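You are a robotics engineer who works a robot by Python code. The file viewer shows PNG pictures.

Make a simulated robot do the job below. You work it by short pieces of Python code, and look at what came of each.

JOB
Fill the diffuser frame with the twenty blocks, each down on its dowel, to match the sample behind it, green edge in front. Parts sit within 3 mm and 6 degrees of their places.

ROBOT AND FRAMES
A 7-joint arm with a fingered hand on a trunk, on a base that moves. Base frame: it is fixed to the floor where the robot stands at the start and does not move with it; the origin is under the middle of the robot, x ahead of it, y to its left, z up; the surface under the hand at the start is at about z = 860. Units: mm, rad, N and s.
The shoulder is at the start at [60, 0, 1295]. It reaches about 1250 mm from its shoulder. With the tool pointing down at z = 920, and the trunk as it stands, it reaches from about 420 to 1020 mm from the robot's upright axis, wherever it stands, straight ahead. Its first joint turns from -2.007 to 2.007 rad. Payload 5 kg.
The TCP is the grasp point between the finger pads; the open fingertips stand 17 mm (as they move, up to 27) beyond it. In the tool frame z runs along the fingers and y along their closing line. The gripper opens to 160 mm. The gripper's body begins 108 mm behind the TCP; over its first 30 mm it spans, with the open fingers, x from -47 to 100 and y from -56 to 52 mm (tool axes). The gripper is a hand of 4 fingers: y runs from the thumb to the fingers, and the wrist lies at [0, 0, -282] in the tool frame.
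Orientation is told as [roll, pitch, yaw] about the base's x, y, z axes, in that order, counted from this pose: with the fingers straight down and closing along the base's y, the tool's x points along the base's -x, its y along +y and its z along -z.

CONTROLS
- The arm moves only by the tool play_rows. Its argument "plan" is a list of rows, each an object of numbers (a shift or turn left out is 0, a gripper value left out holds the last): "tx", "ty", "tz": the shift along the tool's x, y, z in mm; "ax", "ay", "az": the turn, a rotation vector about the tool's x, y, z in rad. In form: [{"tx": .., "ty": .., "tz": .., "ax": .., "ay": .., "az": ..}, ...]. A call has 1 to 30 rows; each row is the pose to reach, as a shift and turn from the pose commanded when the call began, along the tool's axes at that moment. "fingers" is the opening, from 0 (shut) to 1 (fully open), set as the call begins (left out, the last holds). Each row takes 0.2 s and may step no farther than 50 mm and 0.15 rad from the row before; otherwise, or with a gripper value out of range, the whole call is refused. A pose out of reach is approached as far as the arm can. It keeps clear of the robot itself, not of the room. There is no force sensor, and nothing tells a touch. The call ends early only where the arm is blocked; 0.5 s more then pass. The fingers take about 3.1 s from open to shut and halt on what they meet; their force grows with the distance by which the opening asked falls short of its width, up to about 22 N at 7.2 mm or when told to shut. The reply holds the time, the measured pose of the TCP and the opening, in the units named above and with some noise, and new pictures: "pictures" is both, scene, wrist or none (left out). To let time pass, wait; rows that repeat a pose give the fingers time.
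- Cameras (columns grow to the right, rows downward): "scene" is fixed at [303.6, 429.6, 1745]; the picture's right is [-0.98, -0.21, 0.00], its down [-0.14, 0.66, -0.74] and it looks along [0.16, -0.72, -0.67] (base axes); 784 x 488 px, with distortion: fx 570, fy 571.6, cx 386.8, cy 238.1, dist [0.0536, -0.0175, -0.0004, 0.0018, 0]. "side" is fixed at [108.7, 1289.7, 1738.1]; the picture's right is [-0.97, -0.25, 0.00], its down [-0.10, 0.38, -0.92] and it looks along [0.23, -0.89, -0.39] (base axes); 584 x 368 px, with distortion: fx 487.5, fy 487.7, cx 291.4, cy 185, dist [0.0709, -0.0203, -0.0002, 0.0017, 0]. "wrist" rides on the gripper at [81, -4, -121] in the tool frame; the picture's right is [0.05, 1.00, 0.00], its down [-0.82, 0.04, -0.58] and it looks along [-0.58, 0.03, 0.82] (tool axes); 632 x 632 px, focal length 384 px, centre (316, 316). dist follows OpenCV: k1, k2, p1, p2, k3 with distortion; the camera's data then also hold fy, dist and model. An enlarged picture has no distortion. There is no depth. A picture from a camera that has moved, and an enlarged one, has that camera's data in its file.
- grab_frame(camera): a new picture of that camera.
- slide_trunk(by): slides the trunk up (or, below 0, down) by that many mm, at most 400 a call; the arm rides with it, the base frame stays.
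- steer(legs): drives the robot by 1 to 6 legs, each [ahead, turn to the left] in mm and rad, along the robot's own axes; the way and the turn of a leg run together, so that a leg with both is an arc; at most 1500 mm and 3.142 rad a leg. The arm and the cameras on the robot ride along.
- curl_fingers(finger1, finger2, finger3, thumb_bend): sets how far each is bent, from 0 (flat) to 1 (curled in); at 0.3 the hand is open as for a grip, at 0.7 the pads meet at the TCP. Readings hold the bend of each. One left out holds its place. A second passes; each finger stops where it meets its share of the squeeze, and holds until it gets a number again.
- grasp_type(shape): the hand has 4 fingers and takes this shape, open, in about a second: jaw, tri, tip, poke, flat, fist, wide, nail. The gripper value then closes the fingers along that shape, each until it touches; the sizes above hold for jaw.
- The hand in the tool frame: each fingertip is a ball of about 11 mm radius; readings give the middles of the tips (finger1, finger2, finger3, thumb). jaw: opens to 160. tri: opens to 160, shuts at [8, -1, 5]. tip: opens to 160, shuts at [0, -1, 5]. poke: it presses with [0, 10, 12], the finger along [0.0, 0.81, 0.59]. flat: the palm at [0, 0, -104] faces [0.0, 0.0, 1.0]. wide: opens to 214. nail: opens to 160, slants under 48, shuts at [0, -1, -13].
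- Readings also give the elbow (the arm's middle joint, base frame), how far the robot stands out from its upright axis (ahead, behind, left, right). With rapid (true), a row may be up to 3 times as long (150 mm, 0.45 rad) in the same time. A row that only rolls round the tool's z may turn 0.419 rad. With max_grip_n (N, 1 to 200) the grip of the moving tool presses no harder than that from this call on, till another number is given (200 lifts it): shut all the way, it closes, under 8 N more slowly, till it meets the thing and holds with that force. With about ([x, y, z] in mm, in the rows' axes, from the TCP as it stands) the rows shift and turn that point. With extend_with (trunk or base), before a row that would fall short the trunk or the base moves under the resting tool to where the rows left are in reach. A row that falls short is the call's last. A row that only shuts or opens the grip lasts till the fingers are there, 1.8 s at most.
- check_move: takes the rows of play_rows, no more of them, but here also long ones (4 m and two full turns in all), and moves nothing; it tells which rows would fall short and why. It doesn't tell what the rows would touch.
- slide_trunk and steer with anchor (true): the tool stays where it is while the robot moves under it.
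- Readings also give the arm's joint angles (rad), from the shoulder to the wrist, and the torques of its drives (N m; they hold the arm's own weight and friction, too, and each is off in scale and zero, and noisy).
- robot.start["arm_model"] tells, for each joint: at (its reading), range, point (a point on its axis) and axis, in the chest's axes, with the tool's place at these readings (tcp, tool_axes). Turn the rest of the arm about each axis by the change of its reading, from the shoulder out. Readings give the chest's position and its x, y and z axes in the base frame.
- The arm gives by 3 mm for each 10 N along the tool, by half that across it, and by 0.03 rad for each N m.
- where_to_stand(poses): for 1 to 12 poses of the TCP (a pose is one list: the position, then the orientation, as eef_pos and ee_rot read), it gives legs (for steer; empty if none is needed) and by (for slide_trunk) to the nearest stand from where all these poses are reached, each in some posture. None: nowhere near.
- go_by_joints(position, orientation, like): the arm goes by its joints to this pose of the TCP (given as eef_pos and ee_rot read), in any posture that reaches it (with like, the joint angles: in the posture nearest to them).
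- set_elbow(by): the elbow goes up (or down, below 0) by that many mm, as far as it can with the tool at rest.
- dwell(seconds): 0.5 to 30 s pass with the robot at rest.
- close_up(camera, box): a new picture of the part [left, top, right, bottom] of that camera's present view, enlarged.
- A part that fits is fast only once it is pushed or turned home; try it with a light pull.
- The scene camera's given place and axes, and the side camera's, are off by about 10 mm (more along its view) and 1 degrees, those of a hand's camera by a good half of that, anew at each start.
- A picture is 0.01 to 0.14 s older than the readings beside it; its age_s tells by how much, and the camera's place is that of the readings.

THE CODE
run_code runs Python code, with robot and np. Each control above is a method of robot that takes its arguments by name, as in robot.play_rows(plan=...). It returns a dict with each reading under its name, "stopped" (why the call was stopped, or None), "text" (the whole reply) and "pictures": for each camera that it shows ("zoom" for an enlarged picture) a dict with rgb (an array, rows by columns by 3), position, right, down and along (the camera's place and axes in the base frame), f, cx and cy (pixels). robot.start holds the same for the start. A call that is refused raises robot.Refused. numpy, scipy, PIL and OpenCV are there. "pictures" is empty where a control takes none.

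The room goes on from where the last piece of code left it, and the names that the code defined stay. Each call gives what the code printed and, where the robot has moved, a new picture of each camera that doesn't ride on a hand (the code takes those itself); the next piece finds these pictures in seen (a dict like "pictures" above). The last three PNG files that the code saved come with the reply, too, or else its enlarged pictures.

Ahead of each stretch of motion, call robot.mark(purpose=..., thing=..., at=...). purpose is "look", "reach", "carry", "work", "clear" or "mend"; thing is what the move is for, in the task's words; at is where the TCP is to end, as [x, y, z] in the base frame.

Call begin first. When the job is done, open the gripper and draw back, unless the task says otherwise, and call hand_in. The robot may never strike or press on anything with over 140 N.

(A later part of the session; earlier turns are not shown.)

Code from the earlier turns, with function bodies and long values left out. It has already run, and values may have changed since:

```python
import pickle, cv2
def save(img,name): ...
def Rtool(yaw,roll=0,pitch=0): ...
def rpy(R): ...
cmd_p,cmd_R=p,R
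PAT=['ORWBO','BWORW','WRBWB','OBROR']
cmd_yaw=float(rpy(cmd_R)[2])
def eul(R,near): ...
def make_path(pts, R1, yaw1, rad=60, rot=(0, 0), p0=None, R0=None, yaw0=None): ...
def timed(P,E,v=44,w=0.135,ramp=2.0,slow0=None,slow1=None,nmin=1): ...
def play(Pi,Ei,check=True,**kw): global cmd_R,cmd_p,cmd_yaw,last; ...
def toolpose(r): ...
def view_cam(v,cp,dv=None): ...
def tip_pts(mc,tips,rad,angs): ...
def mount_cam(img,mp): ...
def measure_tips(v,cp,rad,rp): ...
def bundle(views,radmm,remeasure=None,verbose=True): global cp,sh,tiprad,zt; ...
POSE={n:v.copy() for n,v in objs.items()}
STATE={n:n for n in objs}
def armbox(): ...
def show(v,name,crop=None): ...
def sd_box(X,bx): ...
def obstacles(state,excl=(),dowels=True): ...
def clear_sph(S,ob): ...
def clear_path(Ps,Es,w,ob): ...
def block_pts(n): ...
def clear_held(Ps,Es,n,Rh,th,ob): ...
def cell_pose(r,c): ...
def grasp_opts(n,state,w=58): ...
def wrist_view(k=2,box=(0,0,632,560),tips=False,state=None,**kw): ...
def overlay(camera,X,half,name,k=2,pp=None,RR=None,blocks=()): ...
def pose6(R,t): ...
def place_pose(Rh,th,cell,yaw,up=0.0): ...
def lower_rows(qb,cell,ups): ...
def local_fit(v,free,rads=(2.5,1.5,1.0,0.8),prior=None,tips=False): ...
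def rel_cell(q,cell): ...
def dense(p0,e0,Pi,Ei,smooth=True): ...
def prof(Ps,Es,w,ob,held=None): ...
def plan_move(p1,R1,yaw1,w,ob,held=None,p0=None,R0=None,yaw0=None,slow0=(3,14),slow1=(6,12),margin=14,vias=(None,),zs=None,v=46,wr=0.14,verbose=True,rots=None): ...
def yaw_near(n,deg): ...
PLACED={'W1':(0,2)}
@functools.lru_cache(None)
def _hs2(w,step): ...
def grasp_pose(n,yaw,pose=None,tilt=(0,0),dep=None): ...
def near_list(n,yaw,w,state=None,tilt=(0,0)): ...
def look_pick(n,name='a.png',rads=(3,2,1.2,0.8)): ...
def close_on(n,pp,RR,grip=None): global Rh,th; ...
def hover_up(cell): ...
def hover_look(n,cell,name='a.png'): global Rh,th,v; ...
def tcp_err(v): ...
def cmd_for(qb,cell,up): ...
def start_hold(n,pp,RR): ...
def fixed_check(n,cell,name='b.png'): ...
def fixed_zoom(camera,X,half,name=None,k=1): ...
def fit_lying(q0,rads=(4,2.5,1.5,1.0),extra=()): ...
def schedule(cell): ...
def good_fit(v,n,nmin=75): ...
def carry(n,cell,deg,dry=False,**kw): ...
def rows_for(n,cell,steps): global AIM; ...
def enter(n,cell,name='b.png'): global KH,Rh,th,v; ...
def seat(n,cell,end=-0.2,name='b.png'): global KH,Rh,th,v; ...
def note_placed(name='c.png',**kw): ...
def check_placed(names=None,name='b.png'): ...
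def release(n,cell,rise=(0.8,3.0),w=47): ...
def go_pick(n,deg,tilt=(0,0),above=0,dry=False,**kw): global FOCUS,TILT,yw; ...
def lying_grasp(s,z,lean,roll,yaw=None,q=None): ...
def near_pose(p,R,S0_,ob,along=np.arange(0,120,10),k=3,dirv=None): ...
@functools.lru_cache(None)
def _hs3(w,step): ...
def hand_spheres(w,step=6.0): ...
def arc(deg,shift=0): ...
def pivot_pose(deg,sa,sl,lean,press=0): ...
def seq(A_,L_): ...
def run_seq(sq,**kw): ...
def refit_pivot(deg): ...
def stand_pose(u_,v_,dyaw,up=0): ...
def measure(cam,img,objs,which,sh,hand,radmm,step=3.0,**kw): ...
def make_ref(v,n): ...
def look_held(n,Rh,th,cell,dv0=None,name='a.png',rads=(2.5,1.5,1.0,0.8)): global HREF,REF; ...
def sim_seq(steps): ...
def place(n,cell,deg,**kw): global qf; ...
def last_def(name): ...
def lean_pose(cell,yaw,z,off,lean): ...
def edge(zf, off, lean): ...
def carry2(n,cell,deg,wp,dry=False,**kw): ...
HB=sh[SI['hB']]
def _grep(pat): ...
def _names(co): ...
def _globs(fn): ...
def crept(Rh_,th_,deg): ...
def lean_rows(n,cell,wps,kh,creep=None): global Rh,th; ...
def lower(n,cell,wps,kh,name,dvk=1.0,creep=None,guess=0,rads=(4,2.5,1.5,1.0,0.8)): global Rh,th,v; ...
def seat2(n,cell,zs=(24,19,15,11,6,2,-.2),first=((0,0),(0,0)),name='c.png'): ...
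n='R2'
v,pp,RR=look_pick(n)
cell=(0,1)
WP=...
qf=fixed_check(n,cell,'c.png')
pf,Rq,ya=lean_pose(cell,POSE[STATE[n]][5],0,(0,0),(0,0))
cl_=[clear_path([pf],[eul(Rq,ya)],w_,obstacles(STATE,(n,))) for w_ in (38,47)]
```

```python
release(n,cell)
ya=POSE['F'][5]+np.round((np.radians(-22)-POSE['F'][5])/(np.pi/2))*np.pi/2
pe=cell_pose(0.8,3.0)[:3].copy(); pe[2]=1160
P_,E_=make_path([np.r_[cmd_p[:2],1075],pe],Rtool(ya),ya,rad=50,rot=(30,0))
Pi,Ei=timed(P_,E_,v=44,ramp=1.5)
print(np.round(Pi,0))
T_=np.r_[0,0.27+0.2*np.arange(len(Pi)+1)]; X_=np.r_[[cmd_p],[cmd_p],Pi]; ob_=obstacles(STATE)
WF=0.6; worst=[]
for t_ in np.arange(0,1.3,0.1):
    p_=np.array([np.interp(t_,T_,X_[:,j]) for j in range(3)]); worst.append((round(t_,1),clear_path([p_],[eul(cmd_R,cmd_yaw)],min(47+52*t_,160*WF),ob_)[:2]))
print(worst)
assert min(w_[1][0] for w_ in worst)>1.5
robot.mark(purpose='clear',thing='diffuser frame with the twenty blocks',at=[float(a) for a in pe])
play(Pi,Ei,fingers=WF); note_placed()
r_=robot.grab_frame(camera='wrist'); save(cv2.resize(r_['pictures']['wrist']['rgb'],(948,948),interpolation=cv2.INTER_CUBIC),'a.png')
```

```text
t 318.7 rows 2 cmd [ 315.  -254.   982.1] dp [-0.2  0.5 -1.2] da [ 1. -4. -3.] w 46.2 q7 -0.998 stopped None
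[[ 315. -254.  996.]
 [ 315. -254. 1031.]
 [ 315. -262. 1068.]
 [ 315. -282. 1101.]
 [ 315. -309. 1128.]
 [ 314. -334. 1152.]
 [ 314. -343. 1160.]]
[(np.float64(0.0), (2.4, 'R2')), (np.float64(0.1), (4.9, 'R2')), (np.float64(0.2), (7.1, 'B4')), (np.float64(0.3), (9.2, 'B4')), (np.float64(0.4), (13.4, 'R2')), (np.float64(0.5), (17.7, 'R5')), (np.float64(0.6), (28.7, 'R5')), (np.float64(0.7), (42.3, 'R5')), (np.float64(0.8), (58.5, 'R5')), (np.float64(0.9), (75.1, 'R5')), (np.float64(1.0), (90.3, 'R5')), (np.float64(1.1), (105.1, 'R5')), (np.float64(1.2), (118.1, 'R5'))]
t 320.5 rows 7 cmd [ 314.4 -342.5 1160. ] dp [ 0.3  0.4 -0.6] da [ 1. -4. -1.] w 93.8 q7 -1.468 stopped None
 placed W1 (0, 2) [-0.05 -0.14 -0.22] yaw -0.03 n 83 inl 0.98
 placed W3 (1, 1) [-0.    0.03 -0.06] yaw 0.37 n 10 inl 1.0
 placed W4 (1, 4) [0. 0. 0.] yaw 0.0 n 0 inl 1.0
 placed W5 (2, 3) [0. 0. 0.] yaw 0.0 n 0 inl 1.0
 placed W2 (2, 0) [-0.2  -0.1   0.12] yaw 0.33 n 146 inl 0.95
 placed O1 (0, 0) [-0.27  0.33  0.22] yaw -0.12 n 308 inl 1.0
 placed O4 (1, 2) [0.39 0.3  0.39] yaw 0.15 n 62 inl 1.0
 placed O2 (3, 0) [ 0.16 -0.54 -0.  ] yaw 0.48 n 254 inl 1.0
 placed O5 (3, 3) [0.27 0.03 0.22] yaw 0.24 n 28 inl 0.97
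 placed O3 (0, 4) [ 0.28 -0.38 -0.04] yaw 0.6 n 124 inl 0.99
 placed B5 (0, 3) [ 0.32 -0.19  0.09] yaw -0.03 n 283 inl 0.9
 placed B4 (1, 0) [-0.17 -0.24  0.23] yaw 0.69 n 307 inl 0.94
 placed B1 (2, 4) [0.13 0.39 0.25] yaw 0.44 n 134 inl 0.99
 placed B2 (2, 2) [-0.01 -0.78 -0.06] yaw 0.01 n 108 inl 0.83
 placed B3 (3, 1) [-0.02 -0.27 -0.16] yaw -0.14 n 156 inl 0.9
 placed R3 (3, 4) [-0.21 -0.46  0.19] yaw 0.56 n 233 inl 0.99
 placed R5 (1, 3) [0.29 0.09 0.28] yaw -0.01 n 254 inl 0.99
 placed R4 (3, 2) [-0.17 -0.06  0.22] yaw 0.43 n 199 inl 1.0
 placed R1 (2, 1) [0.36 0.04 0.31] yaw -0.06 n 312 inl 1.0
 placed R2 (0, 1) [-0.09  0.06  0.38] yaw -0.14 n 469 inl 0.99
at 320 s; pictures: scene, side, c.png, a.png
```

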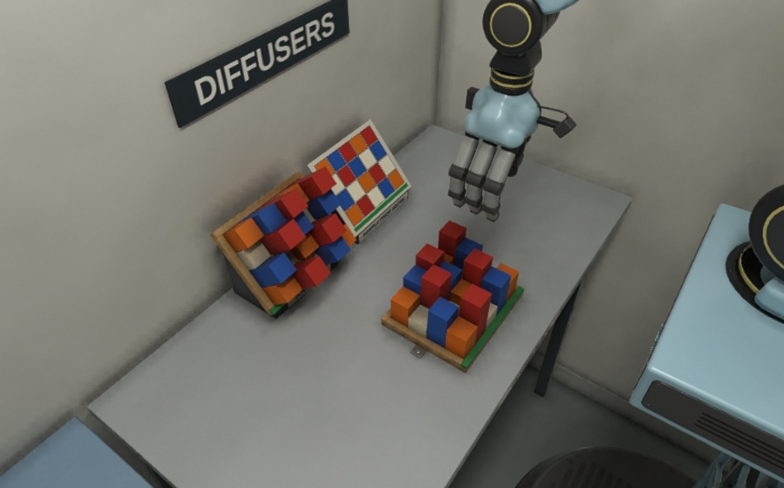

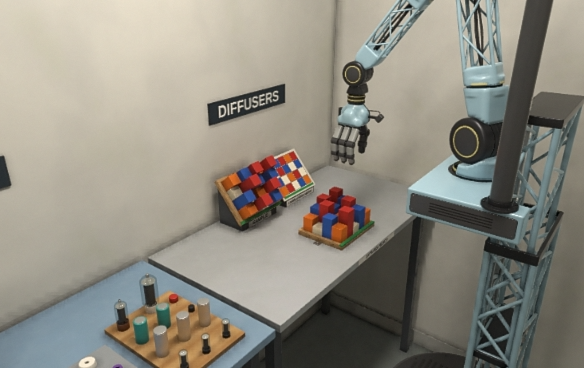

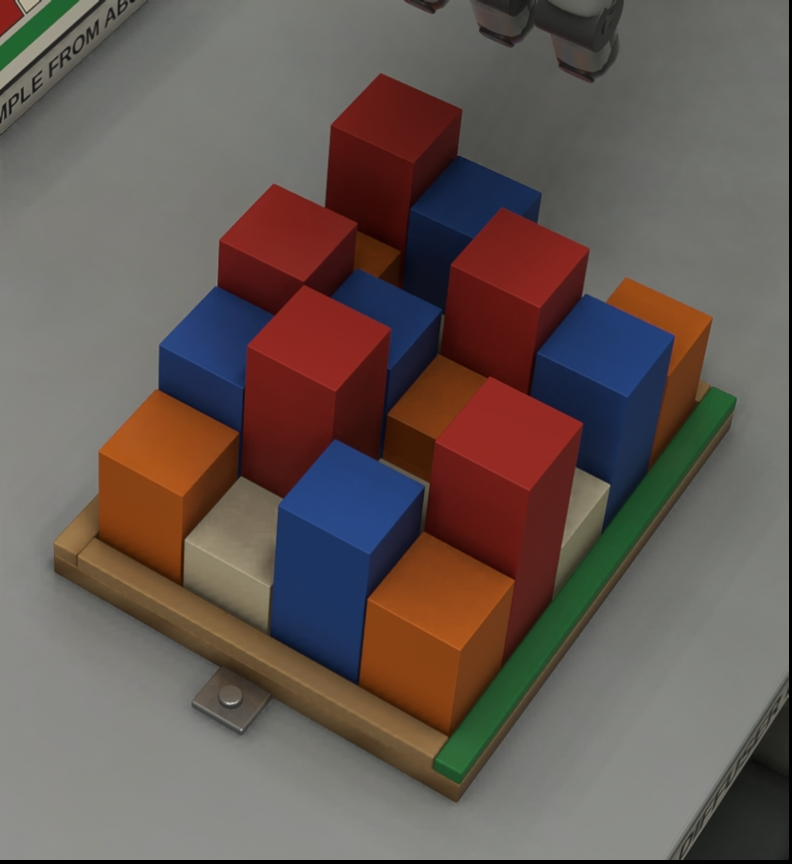

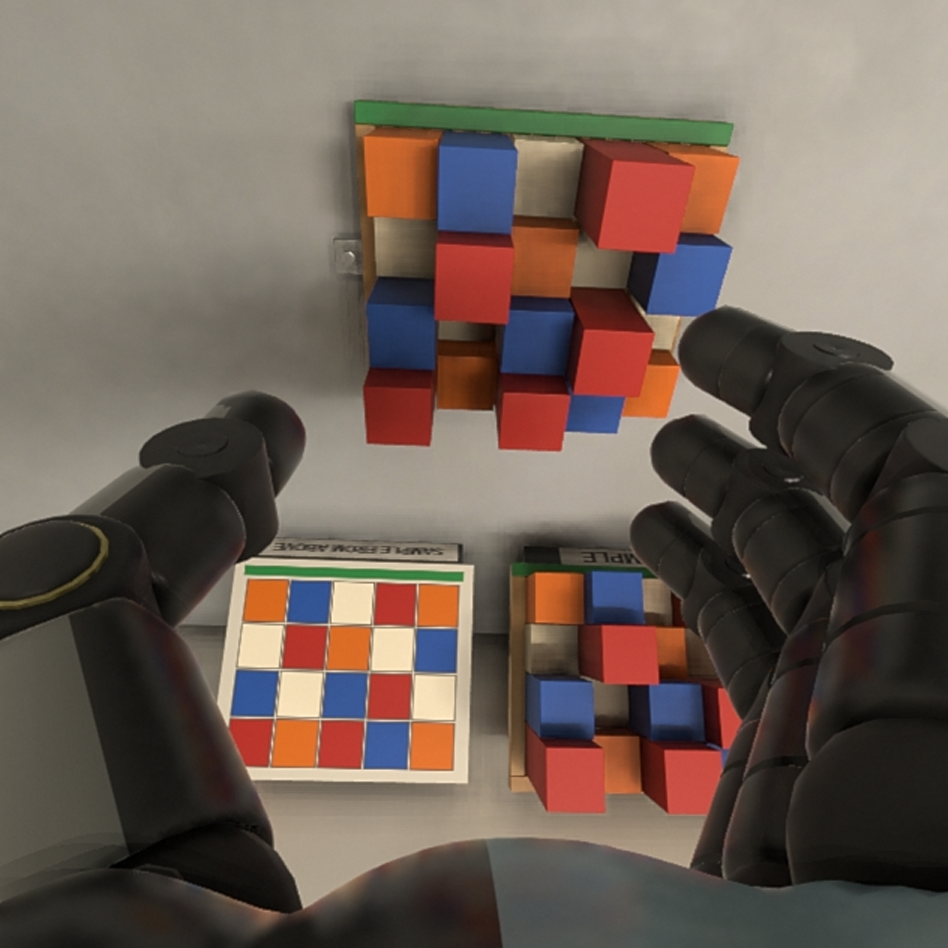

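```python
FOCUS=None
vv=wrist_view(k=4,box=(200,40,520,330))
_keep={k_:POSE[STATE[k_]].copy() for k_ in ('W3','W4','W5','O5','O4','W1')}
local_fit(vv,list(_keep),rads=(2.5,1.5,1.0),prior=[2,2,3,.002,.002,.04])
for k_ in _keep: print(k_,PLACED[k_],*rel_cell(POSE[STATE[k_]],PLACED[k_]))
try: show(vv,'a.png',np.s_[:,:])
except Exception as e_: print(e_)
print([''.join(next(k_[0] for k_,c_ in PLACED.items() if c_==(r_,j_)) for j_ in range(5)) for r_ in range(4)],PAT,len(PLACED))
```

```text
fit: n 1218 med 0.4 dv [-1.3 -0.9 -2.5  3.9 -7.  -1.4] [('W3', 19, 1.0, [1.0, 0.4, 2.5, 2.0, 2.0, 8.5]), ('W4', 23, 1.0, [0.6, 0.7, 2.7, 2.0, 2.0, 7.0]), ('W5', 17, 1.0, [1.0, 0.3, 2.6, 2.0, 2.0, 9.4]), ('O5', 68, 0.87, [0.4, 0.2, 0.9, 2.0, 2.0, 4.8]), ('O4', 47, 0.98, [0.4, 0.2, 1.0, 2.0, 2.0, 4.6]), ('W1', 61, 0.97, [0.2, 0.2, 0.9, 2.0, 1.7, 3.7])]
W3 (1, 1) [0.4  0.16 0.08] [ 0.   -0.    0.35]
W4 (1, 4) [ 0.04 -0.32  0.05] [-0.   -0.   -0.23]
W5 (2, 3) [ 0.27 -0.49 -0.04] [-0.    0.    0.16]
O5 (3, 3) [ 0.42  0.04 -0.38] [-0.02  0.01  0.27]
O4 (1, 2) [ 0.47  0.15 -0.1 ] [-0.01 -0.01 -0.02]
W1 (0, 2) [ 0.06 -0.07  0.51] [-0.01  0.01 -0.48]
['ORWBO', 'BWORW', 'WRBWB', 'OBROR'] ['ORWBO', 'BWORW', 'WRBWB', 'OBROR'] 20
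at 320 s; pictures: a.png
```

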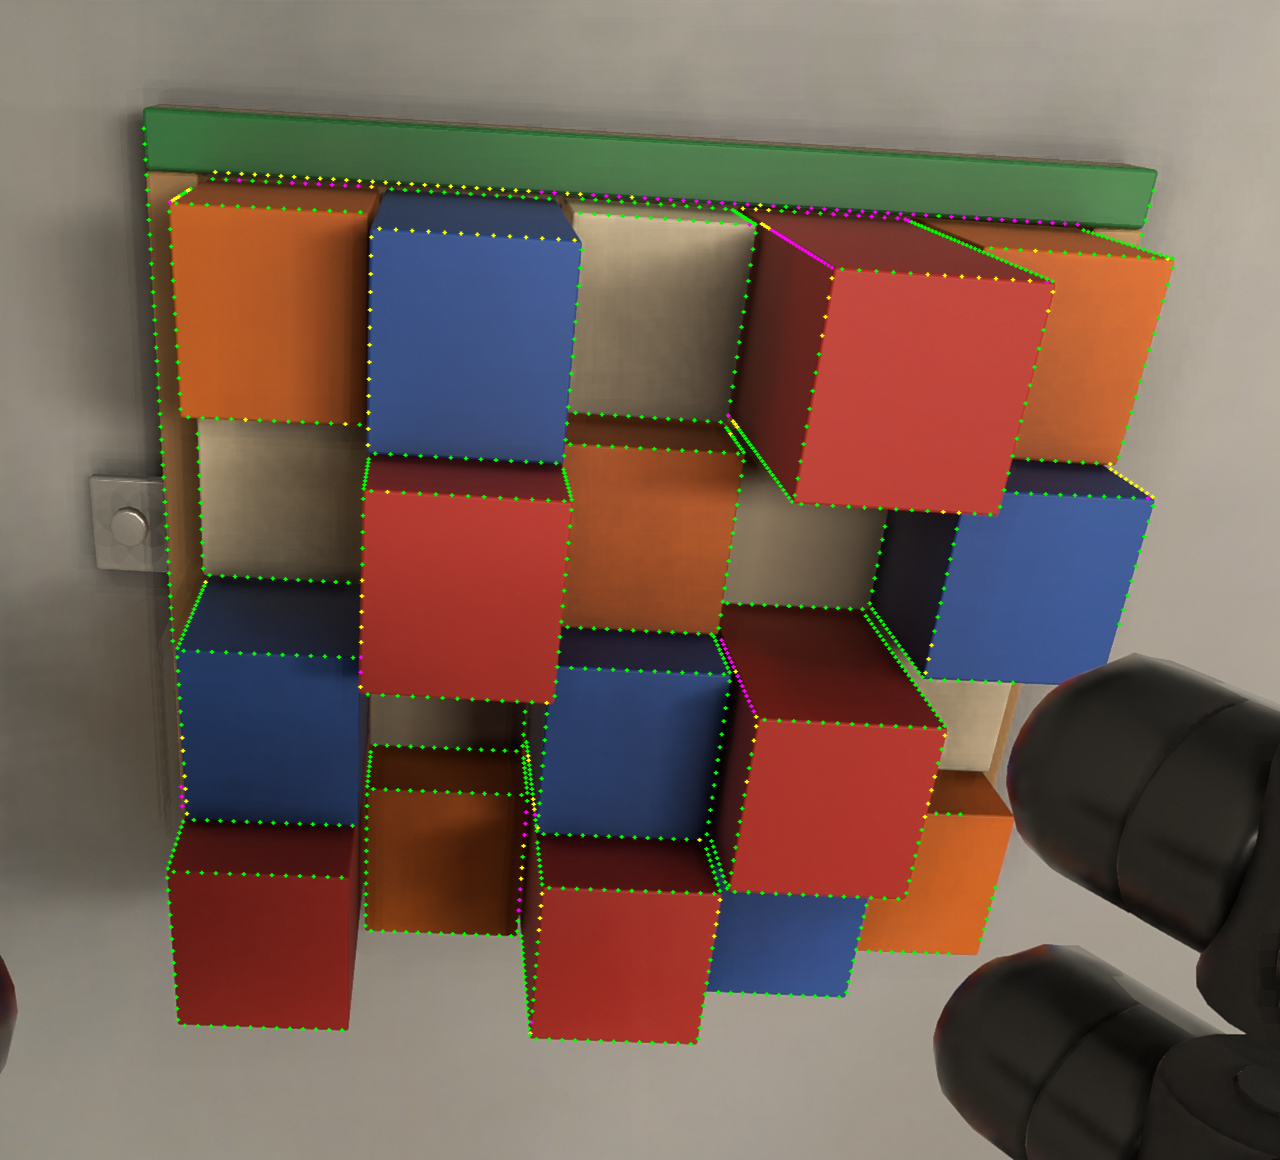

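Request:
hand_in()

```text
Handed in.
```

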